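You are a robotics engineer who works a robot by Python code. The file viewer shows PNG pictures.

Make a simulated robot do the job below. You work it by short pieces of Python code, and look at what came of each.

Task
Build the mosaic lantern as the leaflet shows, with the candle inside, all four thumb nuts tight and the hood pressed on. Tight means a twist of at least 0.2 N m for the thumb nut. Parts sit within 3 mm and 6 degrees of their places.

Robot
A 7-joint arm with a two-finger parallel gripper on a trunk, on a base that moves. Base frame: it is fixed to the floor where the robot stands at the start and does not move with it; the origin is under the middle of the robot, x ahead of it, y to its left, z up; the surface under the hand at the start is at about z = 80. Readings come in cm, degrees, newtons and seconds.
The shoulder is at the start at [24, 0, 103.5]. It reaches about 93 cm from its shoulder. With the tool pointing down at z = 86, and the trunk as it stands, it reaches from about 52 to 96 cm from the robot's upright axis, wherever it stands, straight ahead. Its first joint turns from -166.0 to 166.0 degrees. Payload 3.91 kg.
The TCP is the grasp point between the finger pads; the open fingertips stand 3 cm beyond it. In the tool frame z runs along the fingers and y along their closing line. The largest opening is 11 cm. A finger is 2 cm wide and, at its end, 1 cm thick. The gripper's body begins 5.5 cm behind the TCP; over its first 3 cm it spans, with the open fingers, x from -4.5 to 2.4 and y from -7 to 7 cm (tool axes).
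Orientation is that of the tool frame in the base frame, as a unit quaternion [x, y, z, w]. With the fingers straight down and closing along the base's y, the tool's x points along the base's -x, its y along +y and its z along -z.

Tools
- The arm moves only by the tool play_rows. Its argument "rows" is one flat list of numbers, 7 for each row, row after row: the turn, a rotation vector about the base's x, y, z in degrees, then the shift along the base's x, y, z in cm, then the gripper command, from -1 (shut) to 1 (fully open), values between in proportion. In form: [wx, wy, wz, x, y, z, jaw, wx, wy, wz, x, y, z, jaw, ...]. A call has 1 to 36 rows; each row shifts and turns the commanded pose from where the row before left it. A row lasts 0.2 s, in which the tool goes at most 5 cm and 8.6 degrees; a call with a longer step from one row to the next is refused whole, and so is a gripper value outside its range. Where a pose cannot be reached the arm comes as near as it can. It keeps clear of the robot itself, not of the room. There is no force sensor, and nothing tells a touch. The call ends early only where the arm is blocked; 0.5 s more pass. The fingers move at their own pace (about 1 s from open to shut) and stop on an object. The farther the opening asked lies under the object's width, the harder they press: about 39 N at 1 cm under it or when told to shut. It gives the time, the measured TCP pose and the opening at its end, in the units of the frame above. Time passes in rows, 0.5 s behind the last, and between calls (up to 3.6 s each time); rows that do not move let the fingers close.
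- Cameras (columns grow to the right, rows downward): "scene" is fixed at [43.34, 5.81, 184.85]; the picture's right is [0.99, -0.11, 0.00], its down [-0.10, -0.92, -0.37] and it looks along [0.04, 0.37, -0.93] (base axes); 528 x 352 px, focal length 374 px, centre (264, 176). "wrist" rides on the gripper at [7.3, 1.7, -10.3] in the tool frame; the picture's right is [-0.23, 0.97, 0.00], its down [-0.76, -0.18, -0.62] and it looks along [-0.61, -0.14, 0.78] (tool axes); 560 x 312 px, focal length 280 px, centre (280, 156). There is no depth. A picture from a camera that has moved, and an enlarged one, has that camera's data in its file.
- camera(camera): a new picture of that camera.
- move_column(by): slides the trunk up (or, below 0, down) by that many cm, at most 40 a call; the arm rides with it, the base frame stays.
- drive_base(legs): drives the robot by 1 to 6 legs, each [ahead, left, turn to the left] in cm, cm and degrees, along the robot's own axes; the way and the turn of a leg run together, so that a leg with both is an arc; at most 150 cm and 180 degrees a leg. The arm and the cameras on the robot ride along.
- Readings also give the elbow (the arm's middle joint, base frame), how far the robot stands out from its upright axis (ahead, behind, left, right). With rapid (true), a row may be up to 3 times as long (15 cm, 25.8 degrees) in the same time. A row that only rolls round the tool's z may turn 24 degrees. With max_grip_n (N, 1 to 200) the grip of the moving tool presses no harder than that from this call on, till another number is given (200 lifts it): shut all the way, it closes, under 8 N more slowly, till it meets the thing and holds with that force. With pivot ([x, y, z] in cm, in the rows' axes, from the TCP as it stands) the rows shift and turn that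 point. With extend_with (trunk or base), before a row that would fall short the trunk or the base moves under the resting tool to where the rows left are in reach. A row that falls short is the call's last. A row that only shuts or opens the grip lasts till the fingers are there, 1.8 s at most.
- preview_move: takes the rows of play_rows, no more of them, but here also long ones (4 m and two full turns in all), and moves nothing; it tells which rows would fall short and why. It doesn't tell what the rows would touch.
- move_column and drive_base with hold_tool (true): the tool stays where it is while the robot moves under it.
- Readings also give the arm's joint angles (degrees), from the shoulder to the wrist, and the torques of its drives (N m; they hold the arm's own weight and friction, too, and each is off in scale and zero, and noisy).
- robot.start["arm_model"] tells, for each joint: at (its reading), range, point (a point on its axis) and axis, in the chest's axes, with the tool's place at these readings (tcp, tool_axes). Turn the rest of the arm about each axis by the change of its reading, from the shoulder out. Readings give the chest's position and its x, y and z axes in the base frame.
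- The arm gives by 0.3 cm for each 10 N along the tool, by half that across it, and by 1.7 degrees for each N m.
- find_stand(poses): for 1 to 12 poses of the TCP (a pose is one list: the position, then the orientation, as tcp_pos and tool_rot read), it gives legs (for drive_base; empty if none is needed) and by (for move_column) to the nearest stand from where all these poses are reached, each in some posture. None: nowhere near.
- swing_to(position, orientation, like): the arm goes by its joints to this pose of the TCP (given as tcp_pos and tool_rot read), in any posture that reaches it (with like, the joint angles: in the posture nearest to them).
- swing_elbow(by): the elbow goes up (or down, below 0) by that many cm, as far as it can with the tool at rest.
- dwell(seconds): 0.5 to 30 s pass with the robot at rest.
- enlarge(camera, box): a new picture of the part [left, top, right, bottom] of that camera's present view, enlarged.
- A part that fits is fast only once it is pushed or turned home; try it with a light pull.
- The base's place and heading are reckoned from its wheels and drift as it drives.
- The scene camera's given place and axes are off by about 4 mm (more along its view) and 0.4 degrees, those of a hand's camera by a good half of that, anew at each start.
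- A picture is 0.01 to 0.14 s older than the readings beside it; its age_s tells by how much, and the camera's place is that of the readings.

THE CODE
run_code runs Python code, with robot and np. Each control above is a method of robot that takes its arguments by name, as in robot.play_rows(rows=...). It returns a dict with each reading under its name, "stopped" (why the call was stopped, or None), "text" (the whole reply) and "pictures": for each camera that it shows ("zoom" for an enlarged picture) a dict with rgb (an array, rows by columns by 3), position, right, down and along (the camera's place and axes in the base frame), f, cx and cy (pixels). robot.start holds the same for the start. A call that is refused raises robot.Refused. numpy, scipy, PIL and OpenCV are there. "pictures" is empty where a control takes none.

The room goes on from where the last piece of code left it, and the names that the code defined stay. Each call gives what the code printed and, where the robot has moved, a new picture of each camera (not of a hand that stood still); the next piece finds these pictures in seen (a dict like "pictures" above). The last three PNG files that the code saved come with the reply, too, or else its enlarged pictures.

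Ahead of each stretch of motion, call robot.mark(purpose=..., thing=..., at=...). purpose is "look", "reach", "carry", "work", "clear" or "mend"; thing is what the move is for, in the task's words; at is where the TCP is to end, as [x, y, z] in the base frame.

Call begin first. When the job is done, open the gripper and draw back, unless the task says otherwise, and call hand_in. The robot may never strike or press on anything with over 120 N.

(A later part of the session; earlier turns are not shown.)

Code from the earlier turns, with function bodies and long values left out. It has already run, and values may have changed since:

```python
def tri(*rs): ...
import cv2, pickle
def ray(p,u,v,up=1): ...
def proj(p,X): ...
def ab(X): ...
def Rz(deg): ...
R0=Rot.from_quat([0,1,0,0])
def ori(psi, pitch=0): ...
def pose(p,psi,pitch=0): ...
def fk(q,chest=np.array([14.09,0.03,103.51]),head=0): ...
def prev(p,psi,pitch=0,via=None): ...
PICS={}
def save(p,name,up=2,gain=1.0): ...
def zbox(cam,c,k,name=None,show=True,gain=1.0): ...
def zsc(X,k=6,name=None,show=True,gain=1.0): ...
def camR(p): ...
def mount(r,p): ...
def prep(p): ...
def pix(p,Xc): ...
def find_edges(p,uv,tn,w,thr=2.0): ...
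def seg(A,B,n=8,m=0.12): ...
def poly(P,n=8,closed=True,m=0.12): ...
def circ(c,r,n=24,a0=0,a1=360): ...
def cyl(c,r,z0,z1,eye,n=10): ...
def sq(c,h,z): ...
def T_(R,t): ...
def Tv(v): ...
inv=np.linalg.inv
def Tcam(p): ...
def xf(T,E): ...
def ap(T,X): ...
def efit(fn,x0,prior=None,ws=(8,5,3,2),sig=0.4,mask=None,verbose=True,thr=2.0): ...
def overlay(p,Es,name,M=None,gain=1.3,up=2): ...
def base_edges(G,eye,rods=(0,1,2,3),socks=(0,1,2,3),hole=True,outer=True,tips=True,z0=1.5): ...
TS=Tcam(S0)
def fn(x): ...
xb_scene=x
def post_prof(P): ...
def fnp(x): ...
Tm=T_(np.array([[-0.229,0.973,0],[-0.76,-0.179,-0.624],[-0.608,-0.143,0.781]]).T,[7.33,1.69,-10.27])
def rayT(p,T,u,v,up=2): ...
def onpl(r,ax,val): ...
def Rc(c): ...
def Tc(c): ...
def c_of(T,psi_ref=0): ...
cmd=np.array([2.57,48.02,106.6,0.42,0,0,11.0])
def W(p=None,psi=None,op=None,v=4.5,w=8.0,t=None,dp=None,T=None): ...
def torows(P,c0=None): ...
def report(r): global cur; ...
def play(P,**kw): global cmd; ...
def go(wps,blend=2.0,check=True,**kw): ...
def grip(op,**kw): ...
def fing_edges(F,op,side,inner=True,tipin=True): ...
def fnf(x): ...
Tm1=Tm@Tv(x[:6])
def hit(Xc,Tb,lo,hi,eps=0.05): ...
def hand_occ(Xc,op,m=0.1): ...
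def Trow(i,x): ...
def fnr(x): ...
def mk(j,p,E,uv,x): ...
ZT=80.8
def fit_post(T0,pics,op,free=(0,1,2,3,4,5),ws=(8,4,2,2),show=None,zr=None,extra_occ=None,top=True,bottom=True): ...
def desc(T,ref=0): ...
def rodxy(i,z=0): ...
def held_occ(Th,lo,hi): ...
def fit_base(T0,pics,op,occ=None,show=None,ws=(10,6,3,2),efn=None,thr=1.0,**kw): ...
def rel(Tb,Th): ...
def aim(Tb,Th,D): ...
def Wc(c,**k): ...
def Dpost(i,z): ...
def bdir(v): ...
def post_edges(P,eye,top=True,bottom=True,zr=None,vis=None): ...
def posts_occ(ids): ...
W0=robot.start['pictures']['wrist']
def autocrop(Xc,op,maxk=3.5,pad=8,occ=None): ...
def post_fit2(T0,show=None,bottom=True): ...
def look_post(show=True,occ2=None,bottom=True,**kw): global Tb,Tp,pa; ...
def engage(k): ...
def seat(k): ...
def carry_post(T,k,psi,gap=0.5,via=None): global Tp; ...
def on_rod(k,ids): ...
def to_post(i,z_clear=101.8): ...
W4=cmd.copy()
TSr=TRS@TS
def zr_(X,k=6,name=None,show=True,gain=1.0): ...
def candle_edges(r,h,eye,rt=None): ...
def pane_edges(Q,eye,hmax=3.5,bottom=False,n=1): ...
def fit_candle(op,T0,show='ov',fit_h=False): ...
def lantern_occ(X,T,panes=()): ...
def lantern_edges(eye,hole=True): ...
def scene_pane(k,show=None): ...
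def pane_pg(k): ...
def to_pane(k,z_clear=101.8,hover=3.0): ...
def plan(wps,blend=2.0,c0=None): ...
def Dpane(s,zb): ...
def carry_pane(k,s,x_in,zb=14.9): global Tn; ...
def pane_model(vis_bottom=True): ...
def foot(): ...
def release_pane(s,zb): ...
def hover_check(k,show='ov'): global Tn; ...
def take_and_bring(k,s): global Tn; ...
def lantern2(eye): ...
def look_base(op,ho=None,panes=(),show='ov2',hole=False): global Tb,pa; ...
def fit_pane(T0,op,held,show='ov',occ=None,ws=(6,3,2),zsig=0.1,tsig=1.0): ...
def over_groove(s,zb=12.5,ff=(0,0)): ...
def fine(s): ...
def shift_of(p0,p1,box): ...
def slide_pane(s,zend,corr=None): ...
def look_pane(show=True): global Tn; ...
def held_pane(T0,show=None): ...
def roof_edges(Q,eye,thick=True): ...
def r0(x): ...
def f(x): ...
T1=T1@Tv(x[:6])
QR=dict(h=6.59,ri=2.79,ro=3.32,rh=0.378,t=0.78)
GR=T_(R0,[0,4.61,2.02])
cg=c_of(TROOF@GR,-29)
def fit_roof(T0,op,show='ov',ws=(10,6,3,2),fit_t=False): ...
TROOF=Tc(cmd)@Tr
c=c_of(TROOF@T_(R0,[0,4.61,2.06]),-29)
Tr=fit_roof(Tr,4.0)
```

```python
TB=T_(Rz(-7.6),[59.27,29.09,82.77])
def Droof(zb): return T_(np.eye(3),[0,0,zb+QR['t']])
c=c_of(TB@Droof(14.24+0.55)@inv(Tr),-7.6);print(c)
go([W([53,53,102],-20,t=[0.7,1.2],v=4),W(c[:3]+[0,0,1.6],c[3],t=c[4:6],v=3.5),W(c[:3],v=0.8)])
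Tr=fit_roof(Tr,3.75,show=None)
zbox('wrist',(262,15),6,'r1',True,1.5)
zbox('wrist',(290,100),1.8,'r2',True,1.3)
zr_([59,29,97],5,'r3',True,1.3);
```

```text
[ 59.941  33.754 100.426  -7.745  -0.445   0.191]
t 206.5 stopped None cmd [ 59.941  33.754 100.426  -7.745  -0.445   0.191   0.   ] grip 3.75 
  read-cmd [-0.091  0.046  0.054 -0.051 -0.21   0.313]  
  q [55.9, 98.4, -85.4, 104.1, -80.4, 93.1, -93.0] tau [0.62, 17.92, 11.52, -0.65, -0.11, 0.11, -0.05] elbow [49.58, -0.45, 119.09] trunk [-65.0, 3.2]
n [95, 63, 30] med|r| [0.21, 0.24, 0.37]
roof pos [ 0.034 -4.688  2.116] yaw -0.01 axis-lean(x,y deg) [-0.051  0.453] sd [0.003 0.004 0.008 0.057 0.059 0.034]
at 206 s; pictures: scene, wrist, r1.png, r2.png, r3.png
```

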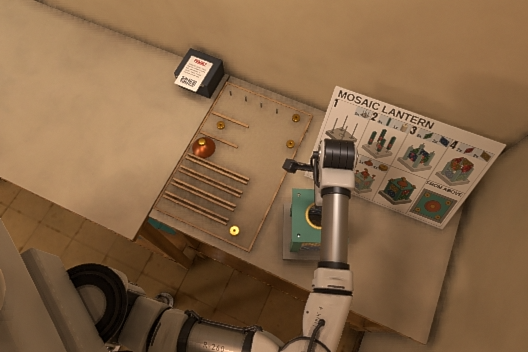

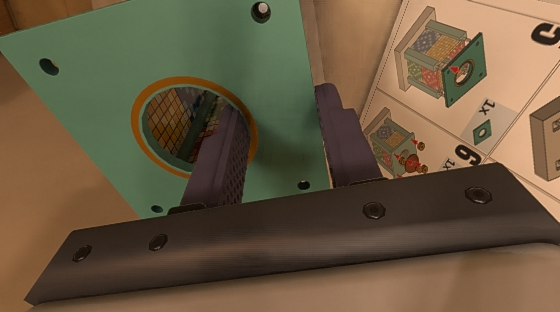

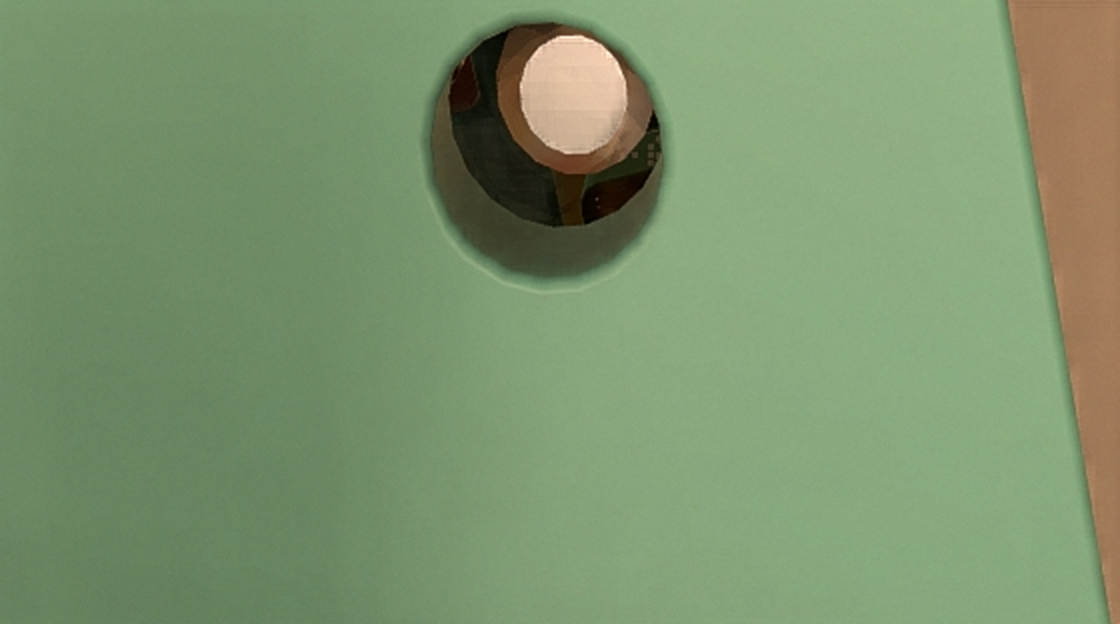

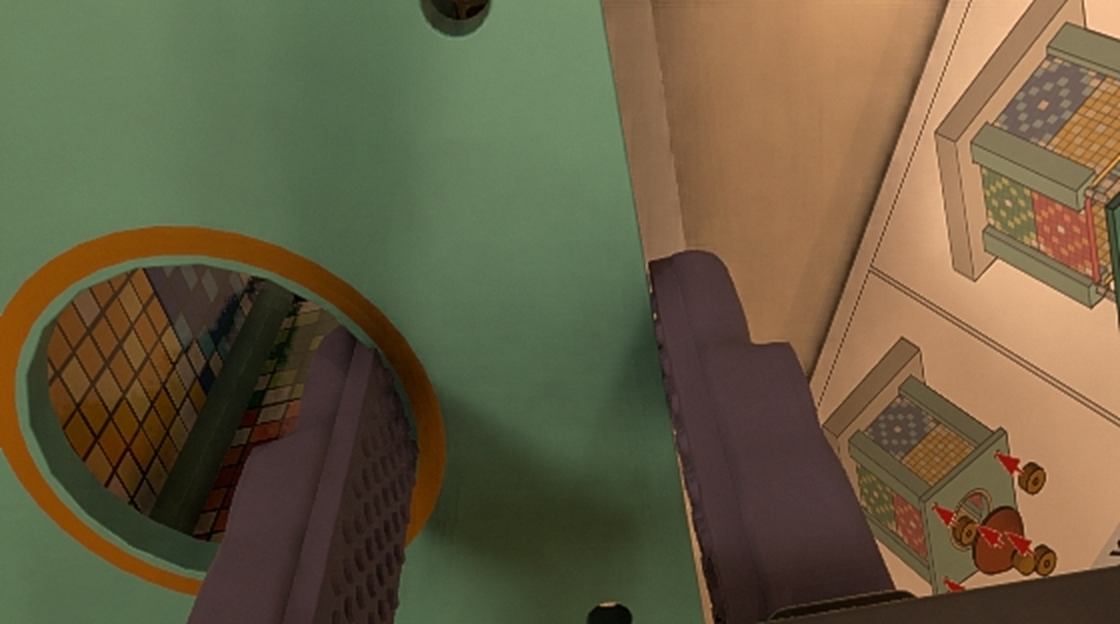

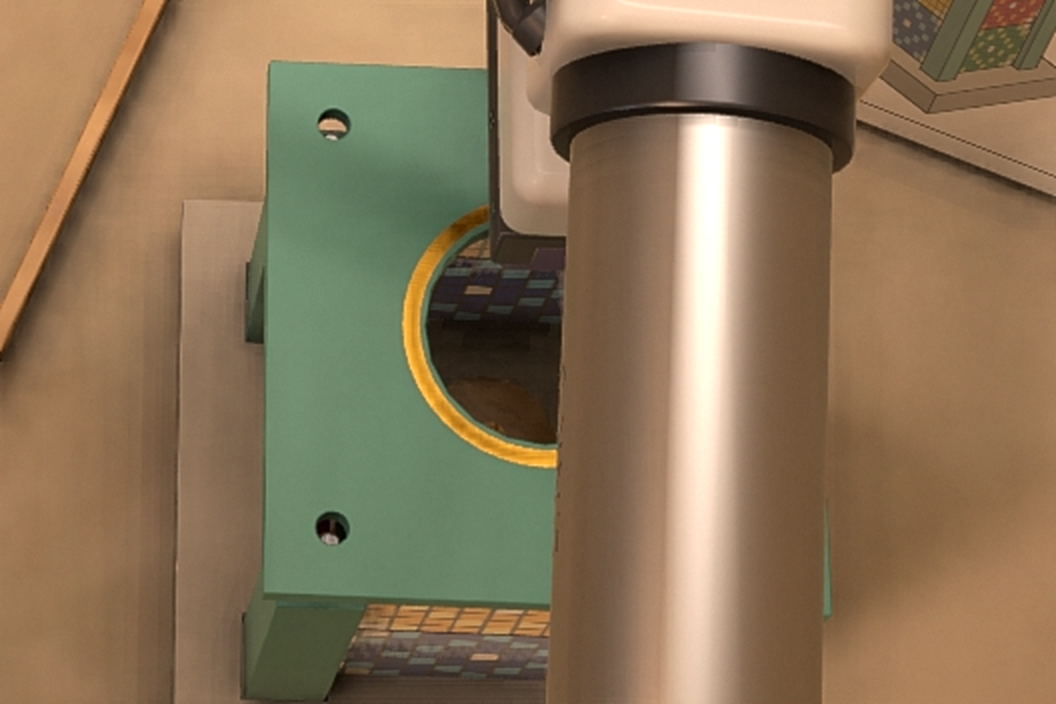

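```python
TBs=T_(Rz(xb_scene[2]),[59.321,28.528,82.67])   # base in the scene camera's own frame
ps=PICS['r3']
# refresh the base in the scene from its visible edges
Eb=np.concatenate([seg([-7.99,7.9,0],[-7.99,-5,0],20,0),seg([-7.9,7.99,0],[-6,7.99,0],6,0)])
fb=lambda x:[(ps,xf(inv(TS)@TBs@Tv([x[0],x[1],0,0,0,x[2]]),Eb))]
x,sd,M=efit(fb,[0,0,0],ws=(3,2));print('base moved in scene',x)
def roof_in_base():
    cr=c_of(Tcam(pt)@inv(Tm),cmd[3]);cm=0.5*(cr+cmd[:6]);cm[3:]=cr[3:]
    D0=inv(TB)@Tc(cm)@Tr;h=QR['h']
    Es=np.concatenate([seg([-h,h,0],[-h,-h,0],20,0.03),seg([-h,h,0],[-1.6,h,0],8,0.05),seg([-h,-h,0],[-0.2,-h,0],8,0.05),circ([-5,5,0],QR['rh'],12),circ([-5,-5,0],QR['rh'],12),circ([0,0,0],QR['ro'],14,120,260)])
    Et=circ([-5,5,14.24],0.198,16);Ee=seg([-2,7.99,0],[4.5,7.99,0],14,0)
    def f(x):
        D=D0@Tv(x);Tbt=inv(Tm1)@Tr@inv(D)
        return [(ps,xf(inv(TS)@TBs@D,Es)),(pt,xf(Tbt,Et)),(pe,xf(Tbt,Ee))]
    q=onpl(rayT(pt,inv(Tr)@Tm1,*tip_px),2,-(D0[2,3]-14.24));print('tip in roof frame',q)
    x,sd,M=efit(f,[-(q[0]+5)-D0[0,3],-(q[1]-5)-D0[1,3],0,0,0,0],prior=lambda x:x/np.array([.3,.3,.06,.1,.1,.15]),ws=(6,4,2),thr=1.0)
    overlay(pt,f(x)[1][1],'ov',M[1]);overlay(ps,f(x)[0][1],'ov2',M[0]);overlay(pe,f(x)[2][1],'ov3',M[2])
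    print('prior',rel(np.eye(4),D0),'\nfit',rel(np.eye(4),D0@Tv(x)),sd);return D0@Tv(x)
pt=PICS['r1'];pe=PICS['r2'];tip_px=(574,95)
Dr=roof_in_base()
```

```text
n [26] med|r| [0.16]
base moved in scene [-0.006 -0.005  0.034]
tip in roof frame [-4.914  4.987 -1.39 ]
n [74, 16, 12] med|r| [0.34, 0.08, 0.26]
prior [-0.114 -0.014 15.63  -0.147  0.451  0.205] 
fit [-0.064  0.026 15.588  0.072  0.532  0.297] [0.003 0.003 0.012 0.03  0.093 0.032]
at 206 s; pictures: ov.png, ov2.png, ov3.png
```

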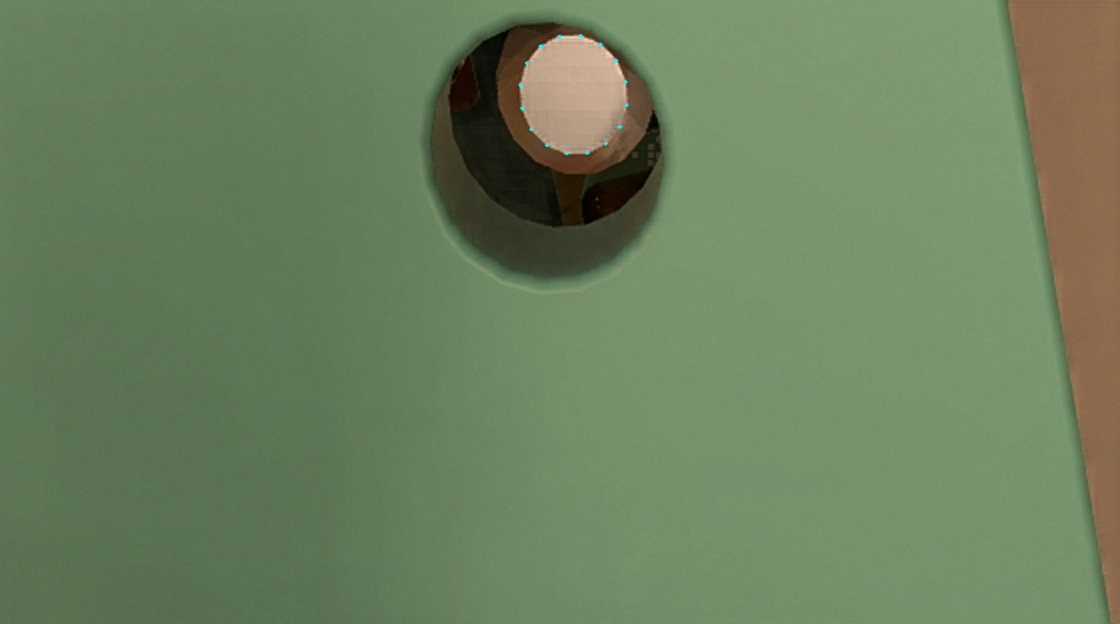

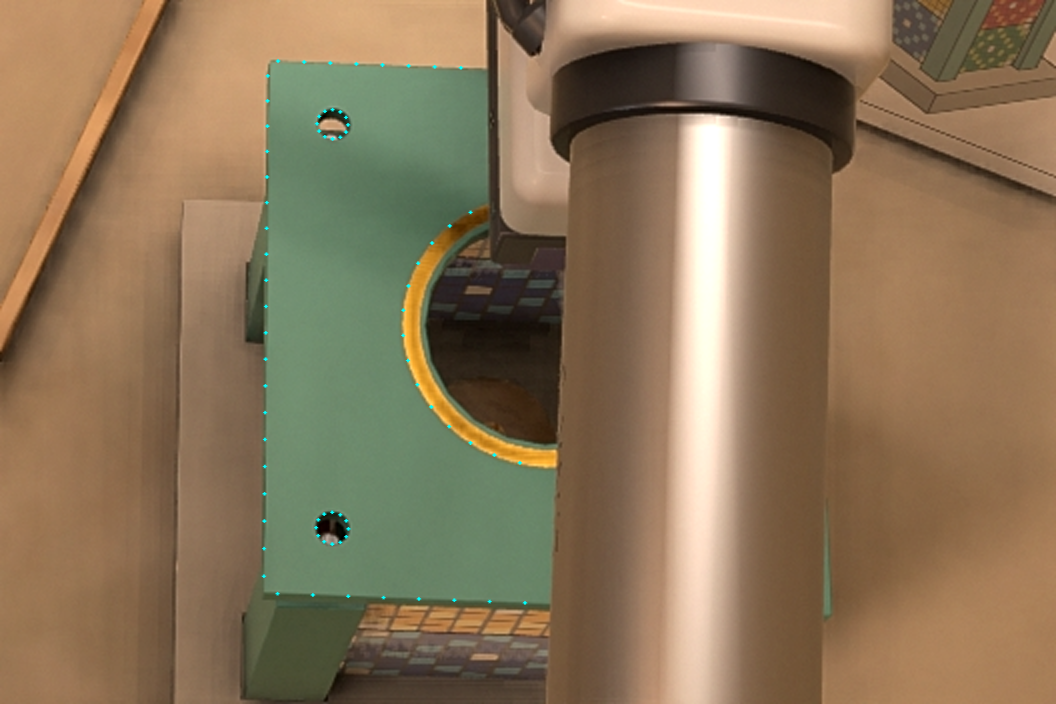

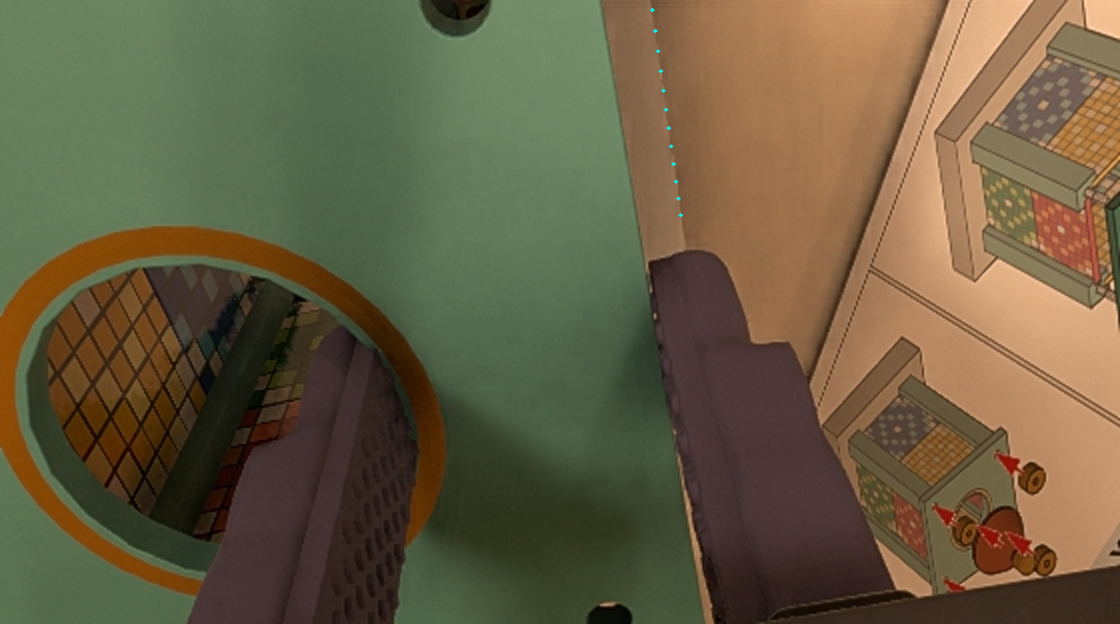

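```python
go([W(dp=bdir([0.075,-0.03,-0.25]),v=0.3),W(dp=[0,0,-1.15],v=0.5)],blend=1)
Tr2=fit_roof(Tr,3.75,show=None)
zbox('wrist',(280,110),1.01,'r2',True,1.3)
zr_([59,29,97],5,'r3',True,1.3);
```

```text
t 207.7 stopped None cmd [60.011 33.714 99.026 -7.745 -0.445  0.191  0.   ] grip 3.75 
  read-cmd [ 0.009  0.076 -0.016 -0.051 -0.21   0.313]  
  q [55.9, 97.4, -86.6, 104.3, -81.6, 92.1, -93.1] tau [0.52, 17.7, 11.55, -0.69, -0.09, 0.14, -0.11] elbow [50.01, -0.64, 118.07] trunk [-65.0, 3.2]
n [93, 63, 30] med|r| [0.18, 0.23, 0.37]
roof pos [ 0.039 -4.682  2.099] yaw 0.08 axis-lean(x,y deg) [-0.137  0.565] sd [0.003 0.004 0.008 0.058 0.058 0.034]
at 208 s; pictures: scene, wrist, r2.png, r3.png
```

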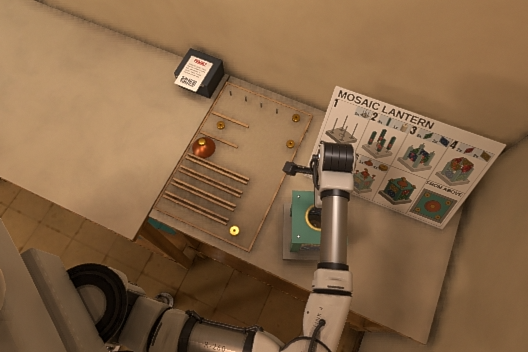

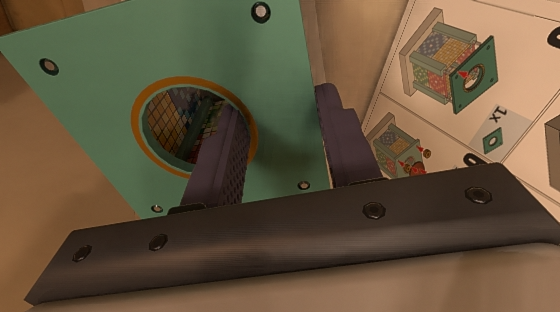

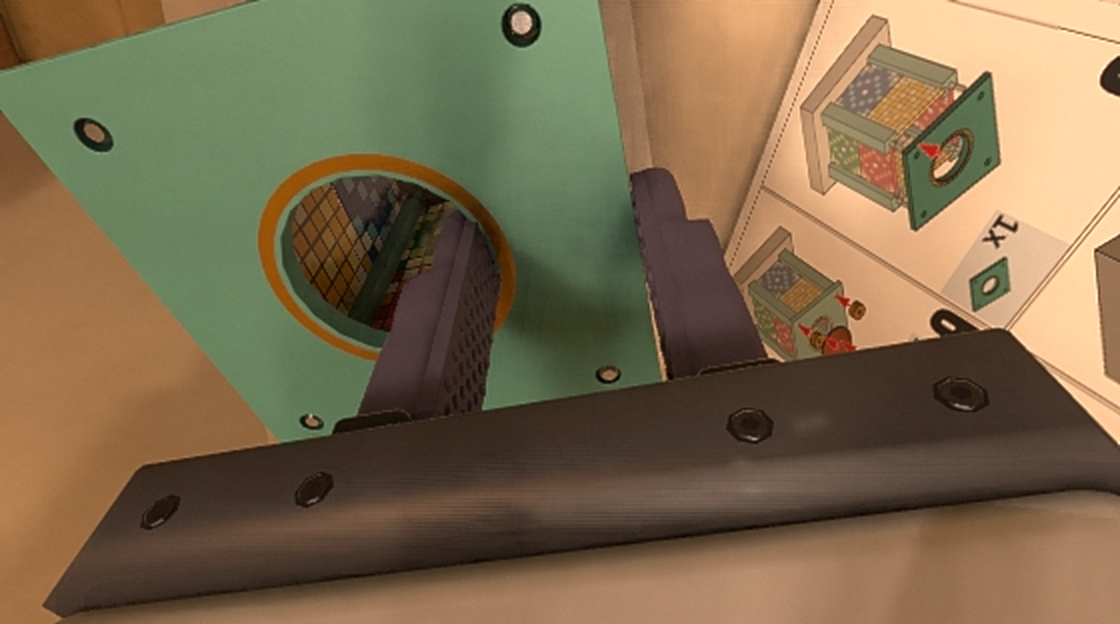

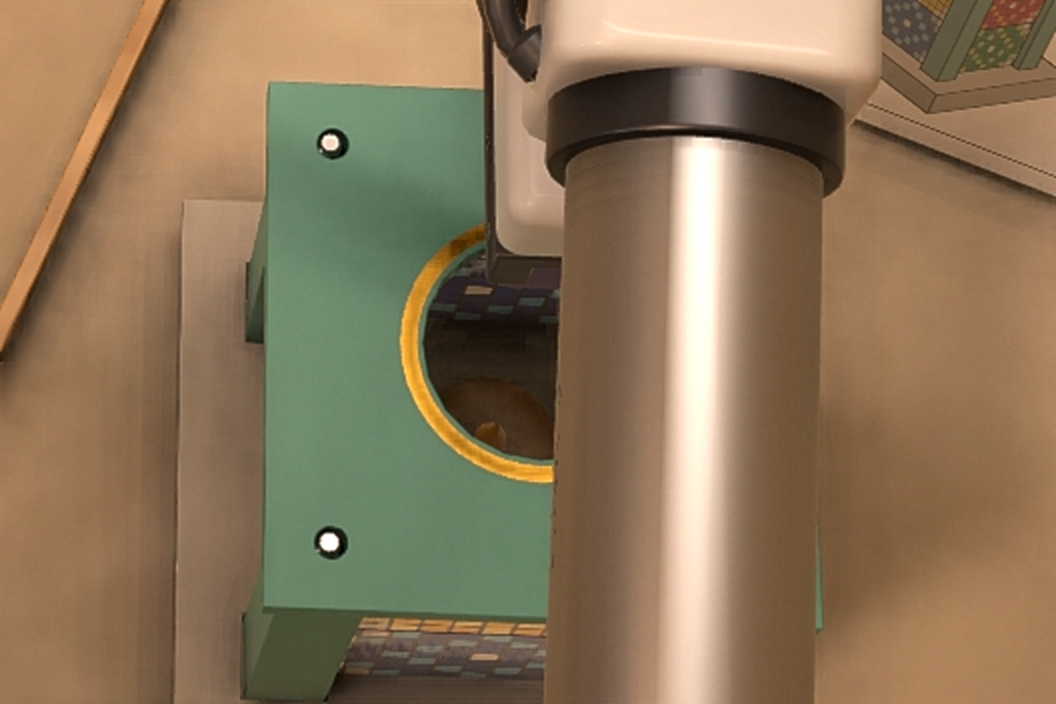

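```python
go([W(dp=bdir([-0.02,0,-1.36]),v=0.5)],blend=1)
robot.mark(purpose='clear',thing='roof',at=[cmd[0],cmd[1],102])
grip(5.0)
Tr=fit_roof(Tr,5.0,show=None);print('roof top from cmd',rel(np.eye(4),Tc(cmd)@Tr))
def nut_edges(N,eye,side=True):
    R,h=N['R'],N['h'];t=np.radians(15+30*np.arange(12));V=np.stack([R*np.cos(t),R*np.sin(t)],-1);E=[]
    for i in range(12):
        A,B=V[i-1],V[i];n=(A+B)/np.linalg.norm(A+B);front=n@(eye[:2]-(A+B)/2)>0
        if not front: E.append(seg([*A,h],[*B,h],3,0.25))
        elif side: E.append(seg([*A,0],[*B,0],3,0.25))
    E.append(circ([0,0,h],N['r'],14))
    return np.concatenate(E)
Tw=Tc(W4)@Tm1;p=PICS['w_nutfar']
c0=onpl(rayT(p,Tw,459,239),2,81.8);print(c0)
best=None
for yaw in (0,7.5,15,22.5):
    e=(inv(T_(Rz(yaw),[c0[0],c0[1],80.8]))@Tw)[:3,3]
    f=lambda x:[(p,xf(inv(Tw)@T_(Rz(x[2]),[x[0],x[1],80.8]),nut_edges(dict(R=x[3],h=x[4],r=x[5]),e)))]
    x,sd,M=efit(f,[c0[0],c0[1],yaw,1.22,1.0,0.3],ws=(8,4,2));print(x)
overlay(p,f(x)[0][1],'ov',M[0])
zr_([58.3,61.5,81.6],6,'s_nutsR',True,1.2)
zr_([33,62,81.6],6,'s_hood',True,1.2);
```

```text
t 208.9 stopped None cmd [59.992 33.717 97.666 -7.745 -0.445  0.191  0.   ] grip 3.75 
  read-cmd [-0.042  0.103  0.194 -0.051 -0.119 -0.037]  
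  q [56.0, 96.6, -87.8, 104.9, -83.0, 91.0, -92.8] tau [1.5, 17.66, 10.0, -0.18, -0.07, 0.11, -0.04] elbow [49.76, -0.7, 117.59] trunk [-65.0, 3.2]
t 209.7 stopped None cmd [59.992 33.717 97.666 -7.745 -0.445  0.191  5.   ] grip 5.02 
  read-cmd [-0.152  0.083  0.114 -0.051 -0.005 -0.045]  
  q [56.1, 96.5, -87.9, 105.0, -83.1, 90.9, -92.7] tau [0.14, 17.68, 10.85, -1.14, -0.03, 0.1, -0.12] elbow [50.0, -0.82, 117.32] trunk [-65.0, 3.2]
n [98, 67, 33] med|r| [0.21, 0.33, 0.25]
roof pos [ 0.027 -4.673  2.013] yaw 0.10 axis-lean(x,y deg) [-0.345  0.824] sd [0.003 0.003 0.007 0.053 0.072 0.031]
roof top from cmd [59.328 29.074 95.691 -7.64  -0.262 -0.325]
[59.791 65.779 81.8  ]
n [50] med|r| [0.18]
[59.815 65.79   8.915  1.318  0.955  0.34 ]
n [50] med|r| [0.1]
[59.818 65.79   8.964  1.32   0.946  0.339]
n [50] med|r| [0.13]
[59.817 65.79   9.041  1.32   0.947  0.339]
n [49] med|r| [0.26]
[59.817 65.791 11.184  1.34   0.942  0.341]
at 210 s; pictures: scene, wrist, ov.png, s_nutsR.png, s_hood.png
```

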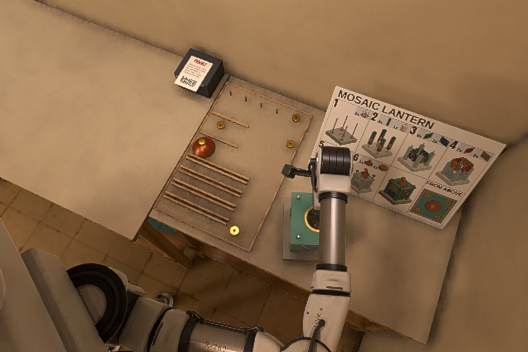

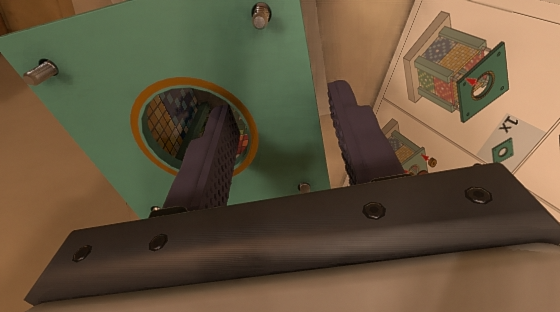

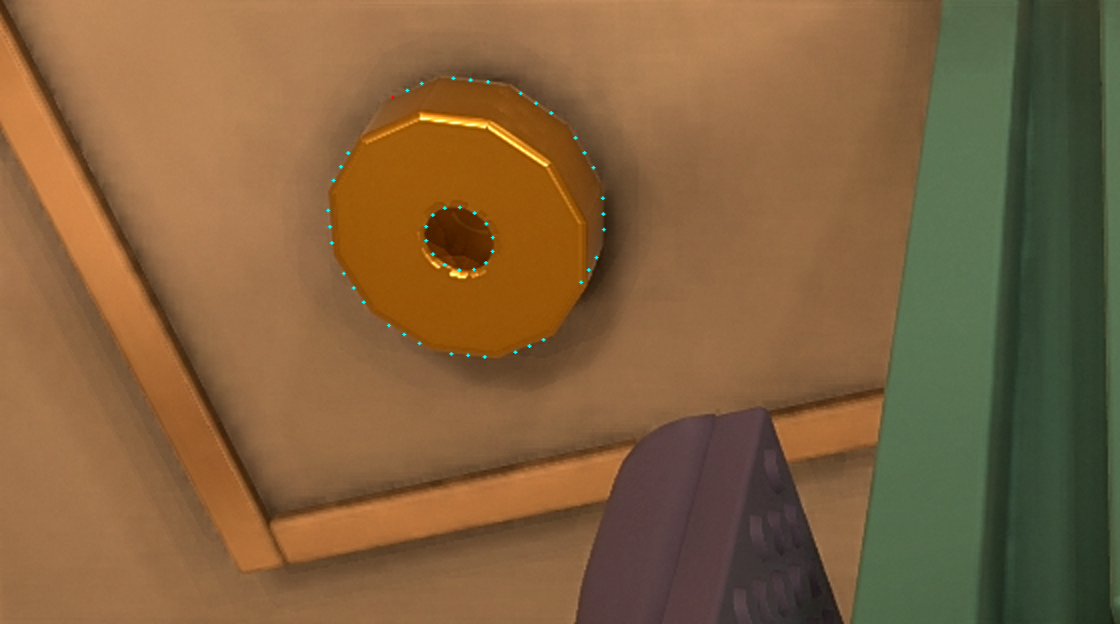

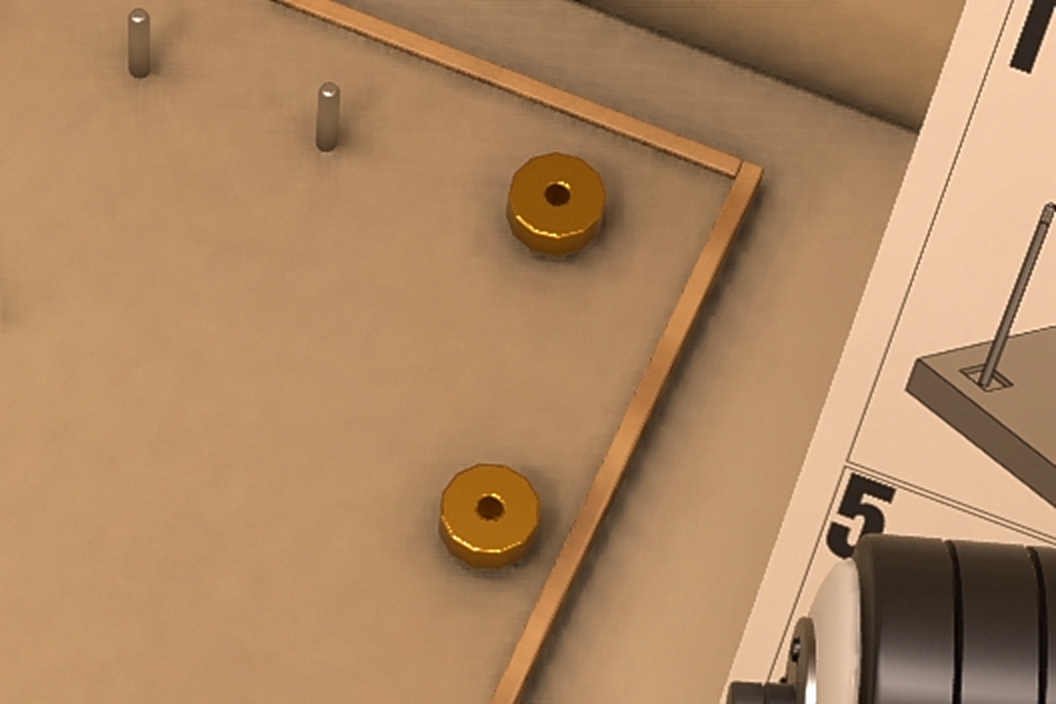

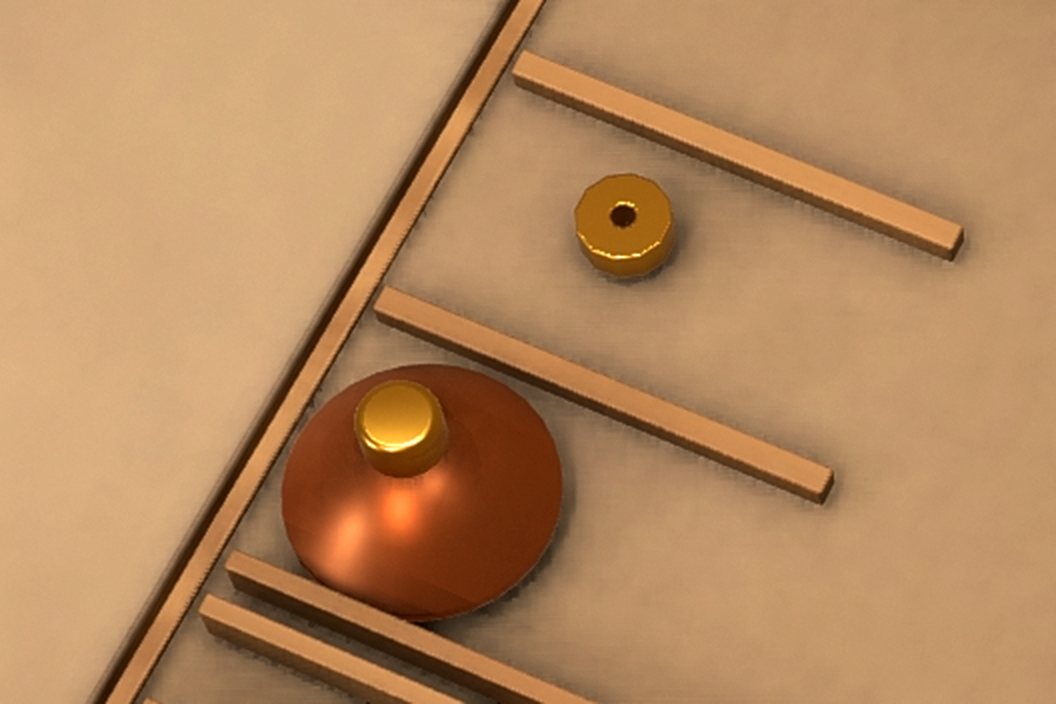

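```python
NN=dict(R=1.318,h=0.96,r=0.338)
def scene_nut(c0,show=None):
    p=zr_([c0[0],c0[1],81.5],6);e=(inv(T_(np.eye(3),[c0[0],c0[1],80.8]))@TSr)[:3,3];res=[]
    for yaw in (0,10,20):
        ee=Rz(-yaw).apply(e)
        f=lambda x:[(p,xf(inv(TSr)@T_(Rz(x[2]),[x[0],x[1],80.8]),nut_edges(NN,ee)))]
        x,sd,M=efit(f,[c0[0],c0[1],yaw],ws=(8,4,2),verbose=False)
        m,n,ok=M[0];r=np.abs(((pix(p,f(x)[0][1][:,0])-m)*n).sum(1))[ok];res.append((np.mean(np.minimum(r,1)),x))
    res.sort(key=lambda t:t[0]);print([(round(a,2),b) for a,b in res]);return res[0][1]
NUT={}
for k,(pn,uv) in {'R':('s_nutsR',(490,508)),'F':('s_nutsR',(557,193)),'L':('s_hood',(623,215)),'N':('s_candle',(370,572))}.items():
    NUT[k]=scene_nut(onpl(rayT(PICS[pn],TSr,*uv),2,81.78))
def flat_psi(yaw,near): return near+((yaw-near+15)%30-15)
def fit_nut(T0,op,show='ov',side=True,zsig=0.1,zoom=3.2,ws=(10,6,3,2),rod=False,yaws=(0,)):
    ctr=pix(W0,ap(inv(Tm1)@T0,[0,0,0.5]));p=zbox('wrist',ctr,zoom);res=[]
    for yw in yaws:
        T1=T0@Tv([0,0,0,0,0,yw]);Em=nut_edges(NN,(inv(T1)@Tm1)[:3,3],side)
        TT=lambda x:T1@Tv([x[0],x[1],x[2],0,0,x[3]])
        f=lambda x:[(p,xf(inv(Tm1)@TT(x),Em))]
        def mk(j,p,E,uv,x):
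            o=hand_occ(E[:,0],op,0.03)
            if rod:o[-14:]=True
            return ~o
        x,sd,M=efit(f,np.zeros(4),prior=lambda x:np.array([x[2]/zsig]),ws=ws,mask=mk,thr=1.0,verbose=False)
        m,n,ok=M[0];E=f(x)[0][1];r=np.abs(((pix(p,E[:,0])-m)*n).sum(1))[ok];res.append((np.mean(np.minimum(r,1.5)),TT(x),E,M[0],sd))
    res.sort(key=lambda t:t[0]);sc,T,E,M,sd=res[0]
    if show: overlay(p,E,show,M,1.4)
    print('nut',T[:3,3],'yaw %.1f'%((np.degrees(np.arctan2(T[1,0],-T[0,0]))+15)%30-15),'score %.2f'%sc,'n',M[2].sum(),'sd',sd);return T
def to_nut(k,near,z_clear=101.8):
    x,y,yaw=NUT[k];psi=flat_psi(yaw,near);c=cmd[:3].copy();pg=np.array([x,y,ZT+3.15])
    robot.mark(purpose='reach',thing='thumb nut',at=pg.tolist())
    d=pg[:2]-c[:2];L=np.linalg.norm(d);d/=L;s=0
    while np.linalg.norm(c[:2]+d*s-TB[:2,3])<14.5 or s<1: s+=0.5
    go([W([c[0],c[1],z_clear+0.8],v=2.5),W([*(c[:2]+d*s),z_clear],cmd[3]+(psi-cmd[3])*0.45,3.8,w=8.4),W(pg+[0,0,11],cmd[3]+(psi-cmd[3])*0.95,t=[0,0],w=8.4),W(pg+[0,0,3.5],psi,v=4),W(pg+[0,0,1.6],v=1.5)])
    return fit_nut(inv(Tc(cmd))@T_(Rz(yaw),[x,y,ZT]),3.8)
Tu=to_nut('R',-25)
```

```text
[(np.float64(0.21), array([56.749, 57.028, -7.391])), (np.float64(0.22), array([56.747, 57.029, 21.499])), (np.float64(0.24), array([56.75 , 57.028, 24.126]))]
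[(np.float64(0.27), array([59.638, 66.003,  8.924])), (np.float64(0.28), array([59.64 , 66.003,  8.652])), (np.float64(0.34), array([59.643, 66.002,  3.461]))]
[(np.float64(0.29), array([35.678, 65.696, 27.651])), (np.float64(0.3), array([35.682, 65.697, -1.826])), (np.float64(0.39), array([35.681, 65.693, 10.319]))]
[(np.float64(0.46), array([37.721, 31.48 , 51.743])), (np.float64(0.49), array([37.713, 31.475, 23.137])), (np.float64(0.53), array([37.716, 31.487,  5.576]))]
t 212.7 stopped None cmd [ 56.749  57.028  85.55  -37.391   0.      0.      3.8  ] grip 3.74 
  read-cmd [-0.009  0.102  0.09   0.049 -0.361  0.364]  
  q [19.0, 88.8, -99.6, 74.6, -88.3, 80.7, -56.8] tau [1.64, 22.03, 10.09, 0.34, -0.09, -0.05, -0.06] elbow [50.63, 21.99, 112.23] trunk [-65.0, 3.2]
nut [ 0.126 -0.042  4.405] yaw 6.5 score 0.82 n 38 sd [0.01  0.008 0.026 1.09 ]
at 213 s; pictures: scene, wrist, ov.png
```

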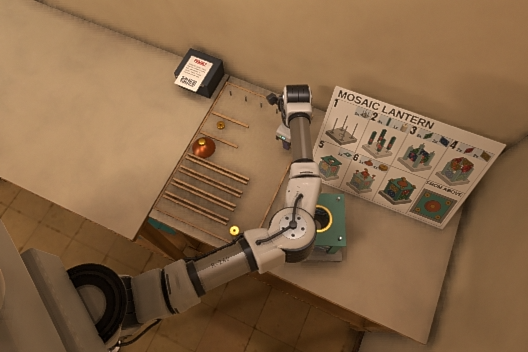

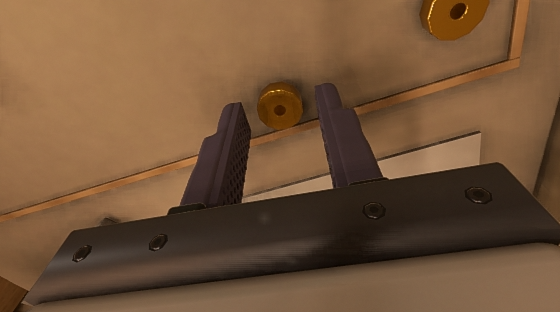

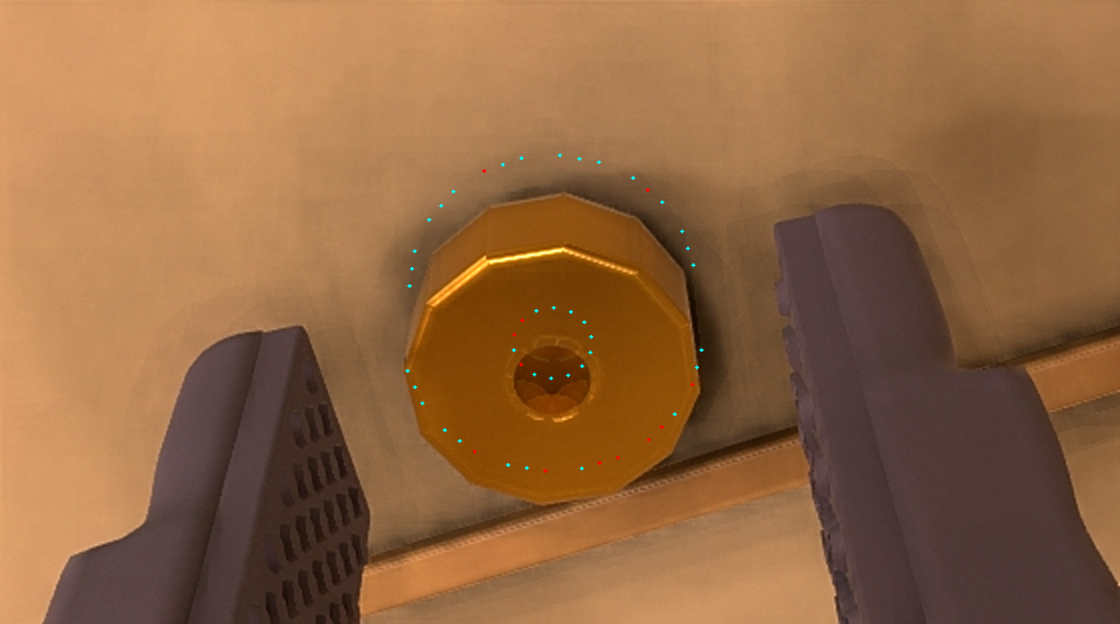

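```python
def nut_mask(p):
    a=cv2.GaussianBlur(p['rgb'],(0,0),1.2).astype(float)+4
    m=((a[...,2]/a[...,0]<0.27)&(a[...,1]/a[...,0]>0.4)&(a[...,0]>28)).astype(np.uint8)
    m=cv2.morphologyEx(m,cv2.MORPH_OPEN,np.ones((5,5),np.uint8))
    n,lab,st,cen=cv2.connectedComponentsWithStats(m)
    if n<2: return None
    k=1+np.argmax(st[1:,4]);pts=np.argwhere(lab==k)[:,::-1].astype(np.int32)
    return cv2.convexHull(pts)
def hull_c(h): M=cv2.moments(h);return np.array([M['m10']/M['m00'],M['m01']/M['m00']]),M['m00']
def nut_init(T0,p):
    h=nut_mask(p);c,A=hull_c(h);V=np.concatenate([circ([0,0,z],1.3,24)[:,0] for z in (0,0.96)])
    def r(x):
        uv=pix(p,ap(inv(Tm1)@T0@Tv([x[0],x[1],0,0,0,0]),V)).astype(np.float32);return hull_c(cv2.convexHull(uv))[0]-c-0.5
    x=np.zeros(2)
    for i in range(4):
        J=np.array([(r(x+d)-r(x))/0.05 for d in np.eye(2)*0.05]).T;x=x-np.linalg.solve(J,r(x))
    return T0@Tv([x[0],x[1],0,0,0,0])
_fit_nut=fit_nut
def fit_nut(T0,op,init=True,**k):
    if init:
        p=zbox('wrist',pix(W0,ap(inv(Tm1)@T0,[0,0,0.5])),3.2);T0=nut_init(T0,p)
    k.setdefault('yaws',(0,10,-10));k.setdefault('ws',(8,5,3,2))
    return _fit_nut(T0,op,**k)
x,y,yaw=NUT['R']
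Tu=fit_nut(inv(Tc(cmd))@T_(Rz(yaw),[x,y,ZT]),3.8,zsig=0.2);print((Tc(cmd)@Tu)[:3,3])
```

```text
nut [-0.308 -0.135  4.574] yaw -3.5 score 0.39 n 48 sd [0.008 0.005 0.016 0.675]
[56.912 56.734 80.976]
at 213 s; pictures: ov.png
```

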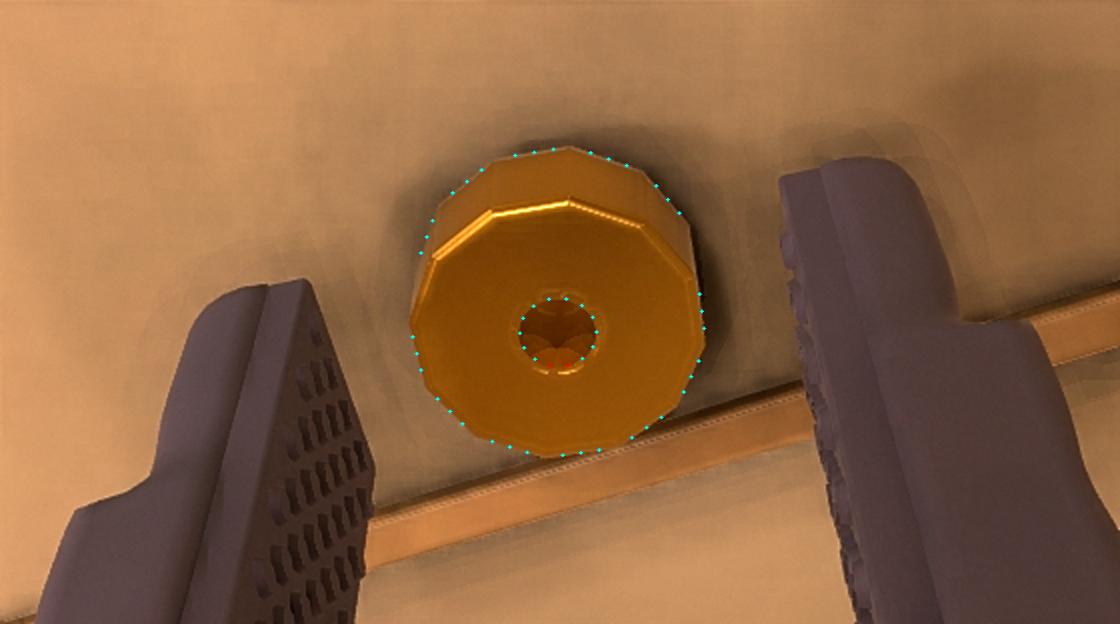

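```python
p=zbox('wrist',(280,105),4.5)
cr=c_of(Tcam(p)@inv(Tm),cmd[3]);print(cr-cmd[:6])
Twa=Tc(W4)@Tm1;ea=(inv(T_(Rz(9),[59.82,65.79,80.8]))@Twa)[:3,3];eb=(inv(Tu)@Tm1)[:3,3]
def f(x):
    N=dict(R=x[0],h=x[1],r=x[2])
    return [(PICS['w_nutfar'],xf(inv(Twa)@T_(Rz(x[5]),[x[3],x[4],80.8]),nut_edges(N,ea))),(p,xf(inv(Tm1)@Tu@Tv([x[6],x[7],x[8],0,0,x[9]]),nut_edges(N,eb)))]
x,sd,M=efit(f,[1.32,0.96,0.34,59.818,65.79,9,0,0,0,0],prior=lambda x:np.array([(Tu[2,3]-x[8]-4.8)/0.02]),ws=(4,3,2),thr=1.0);print(x,sd)
Tu=Tu@Tv([x[6],x[7],x[8],0,0,x[9]]);print(Tu[:3,3],desc(Tu));overlay(p,f(np.r_[x[:6],0,0,0,0])[1][1],'ov',M[1])
NN=dict(R=x[0],h=x[1],r=x[2])
```

```text
[-0.151  0.004  0.064  0.301 -0.22   0.334]
n [50, 50] med|r| [0.21, 0.15]
[ 1.32   1.029  0.34  59.777 65.782  9.202  0.055 -0.05  -0.181  0.823] [0.002 0.009 0.002 0.004 0.002 0.818 0.006 0.005 0.016 0.443]
[-0.38  -0.155  4.754] pos [-0.38  -0.155  4.754] yaw 27.30 axis-lean(x,y deg) [-0. -0.]
at 213 s; pictures: ov.png
```

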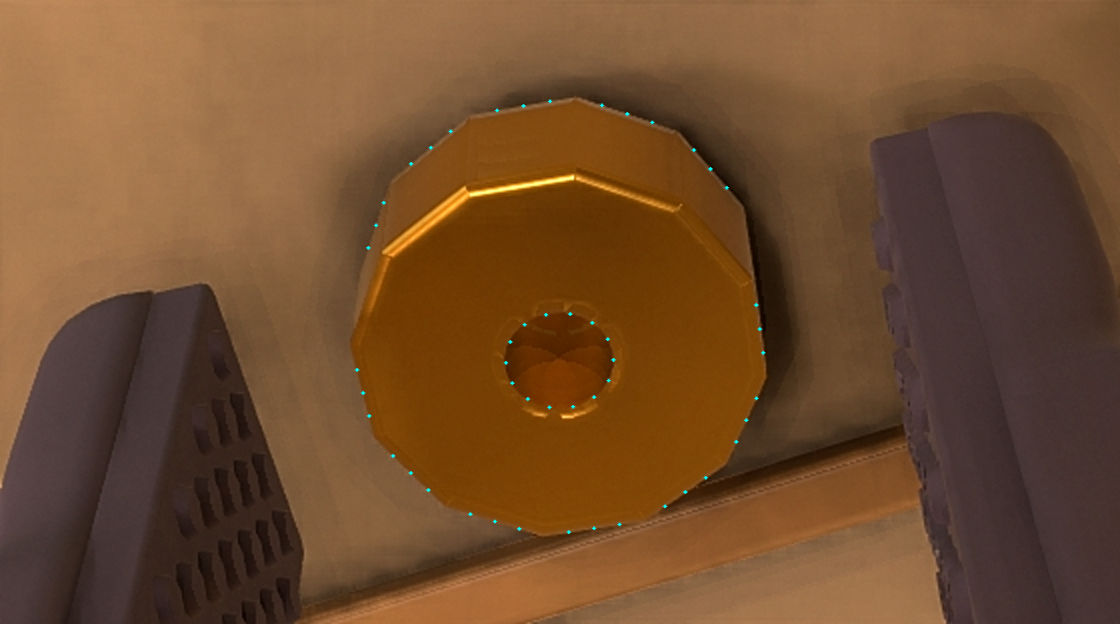

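```python
def nyaw(T): return (np.degrees(np.arctan2(T[1,0],-T[0,0]))+15)%30-15
def down_to_nut(Tu):
    Tw_=Tc(cmd)@Tu;psi=cmd[3]+nyaw(Tu);z=cmd[2]-(Tu[2,3]-3.14)
    go([W([Tw_[0,3],Tw_[1,3],z+0.9],psi,v=1.0),W([Tw_[0,3],Tw_[1,3],z],v=0.7)],blend=1.2)
    return fit_nut(inv(Tc(cmd))@Tw_,3.8,zsig=0.03,yaws=(0,))
Tu=down_to_nut(Tu)
```

```text
t 214.0 stopped None cmd [ 56.957  56.674  83.936 -40.094   0.      0.      3.8  ] grip 3.74 
  read-cmd [-0.067  0.116 -0.046  0.216 -0.206  0.44 ]  
  q [19.3, 87.5, -100.6, 74.3, -89.2, 79.4, -54.5] tau [1.06, 22.34, 9.83, -0.07, -0.12, -0.09, -0.04] elbow [50.89, 21.73, 111.11] trunk [-65.0, 3.2]
nut [ 0.052 -0.021  3.044] yaw -0.0 score 0.53 n 50 sd [0.006 0.005 0.014 0.671]
at 214 s; pictures: scene, wrist, ov.png
```

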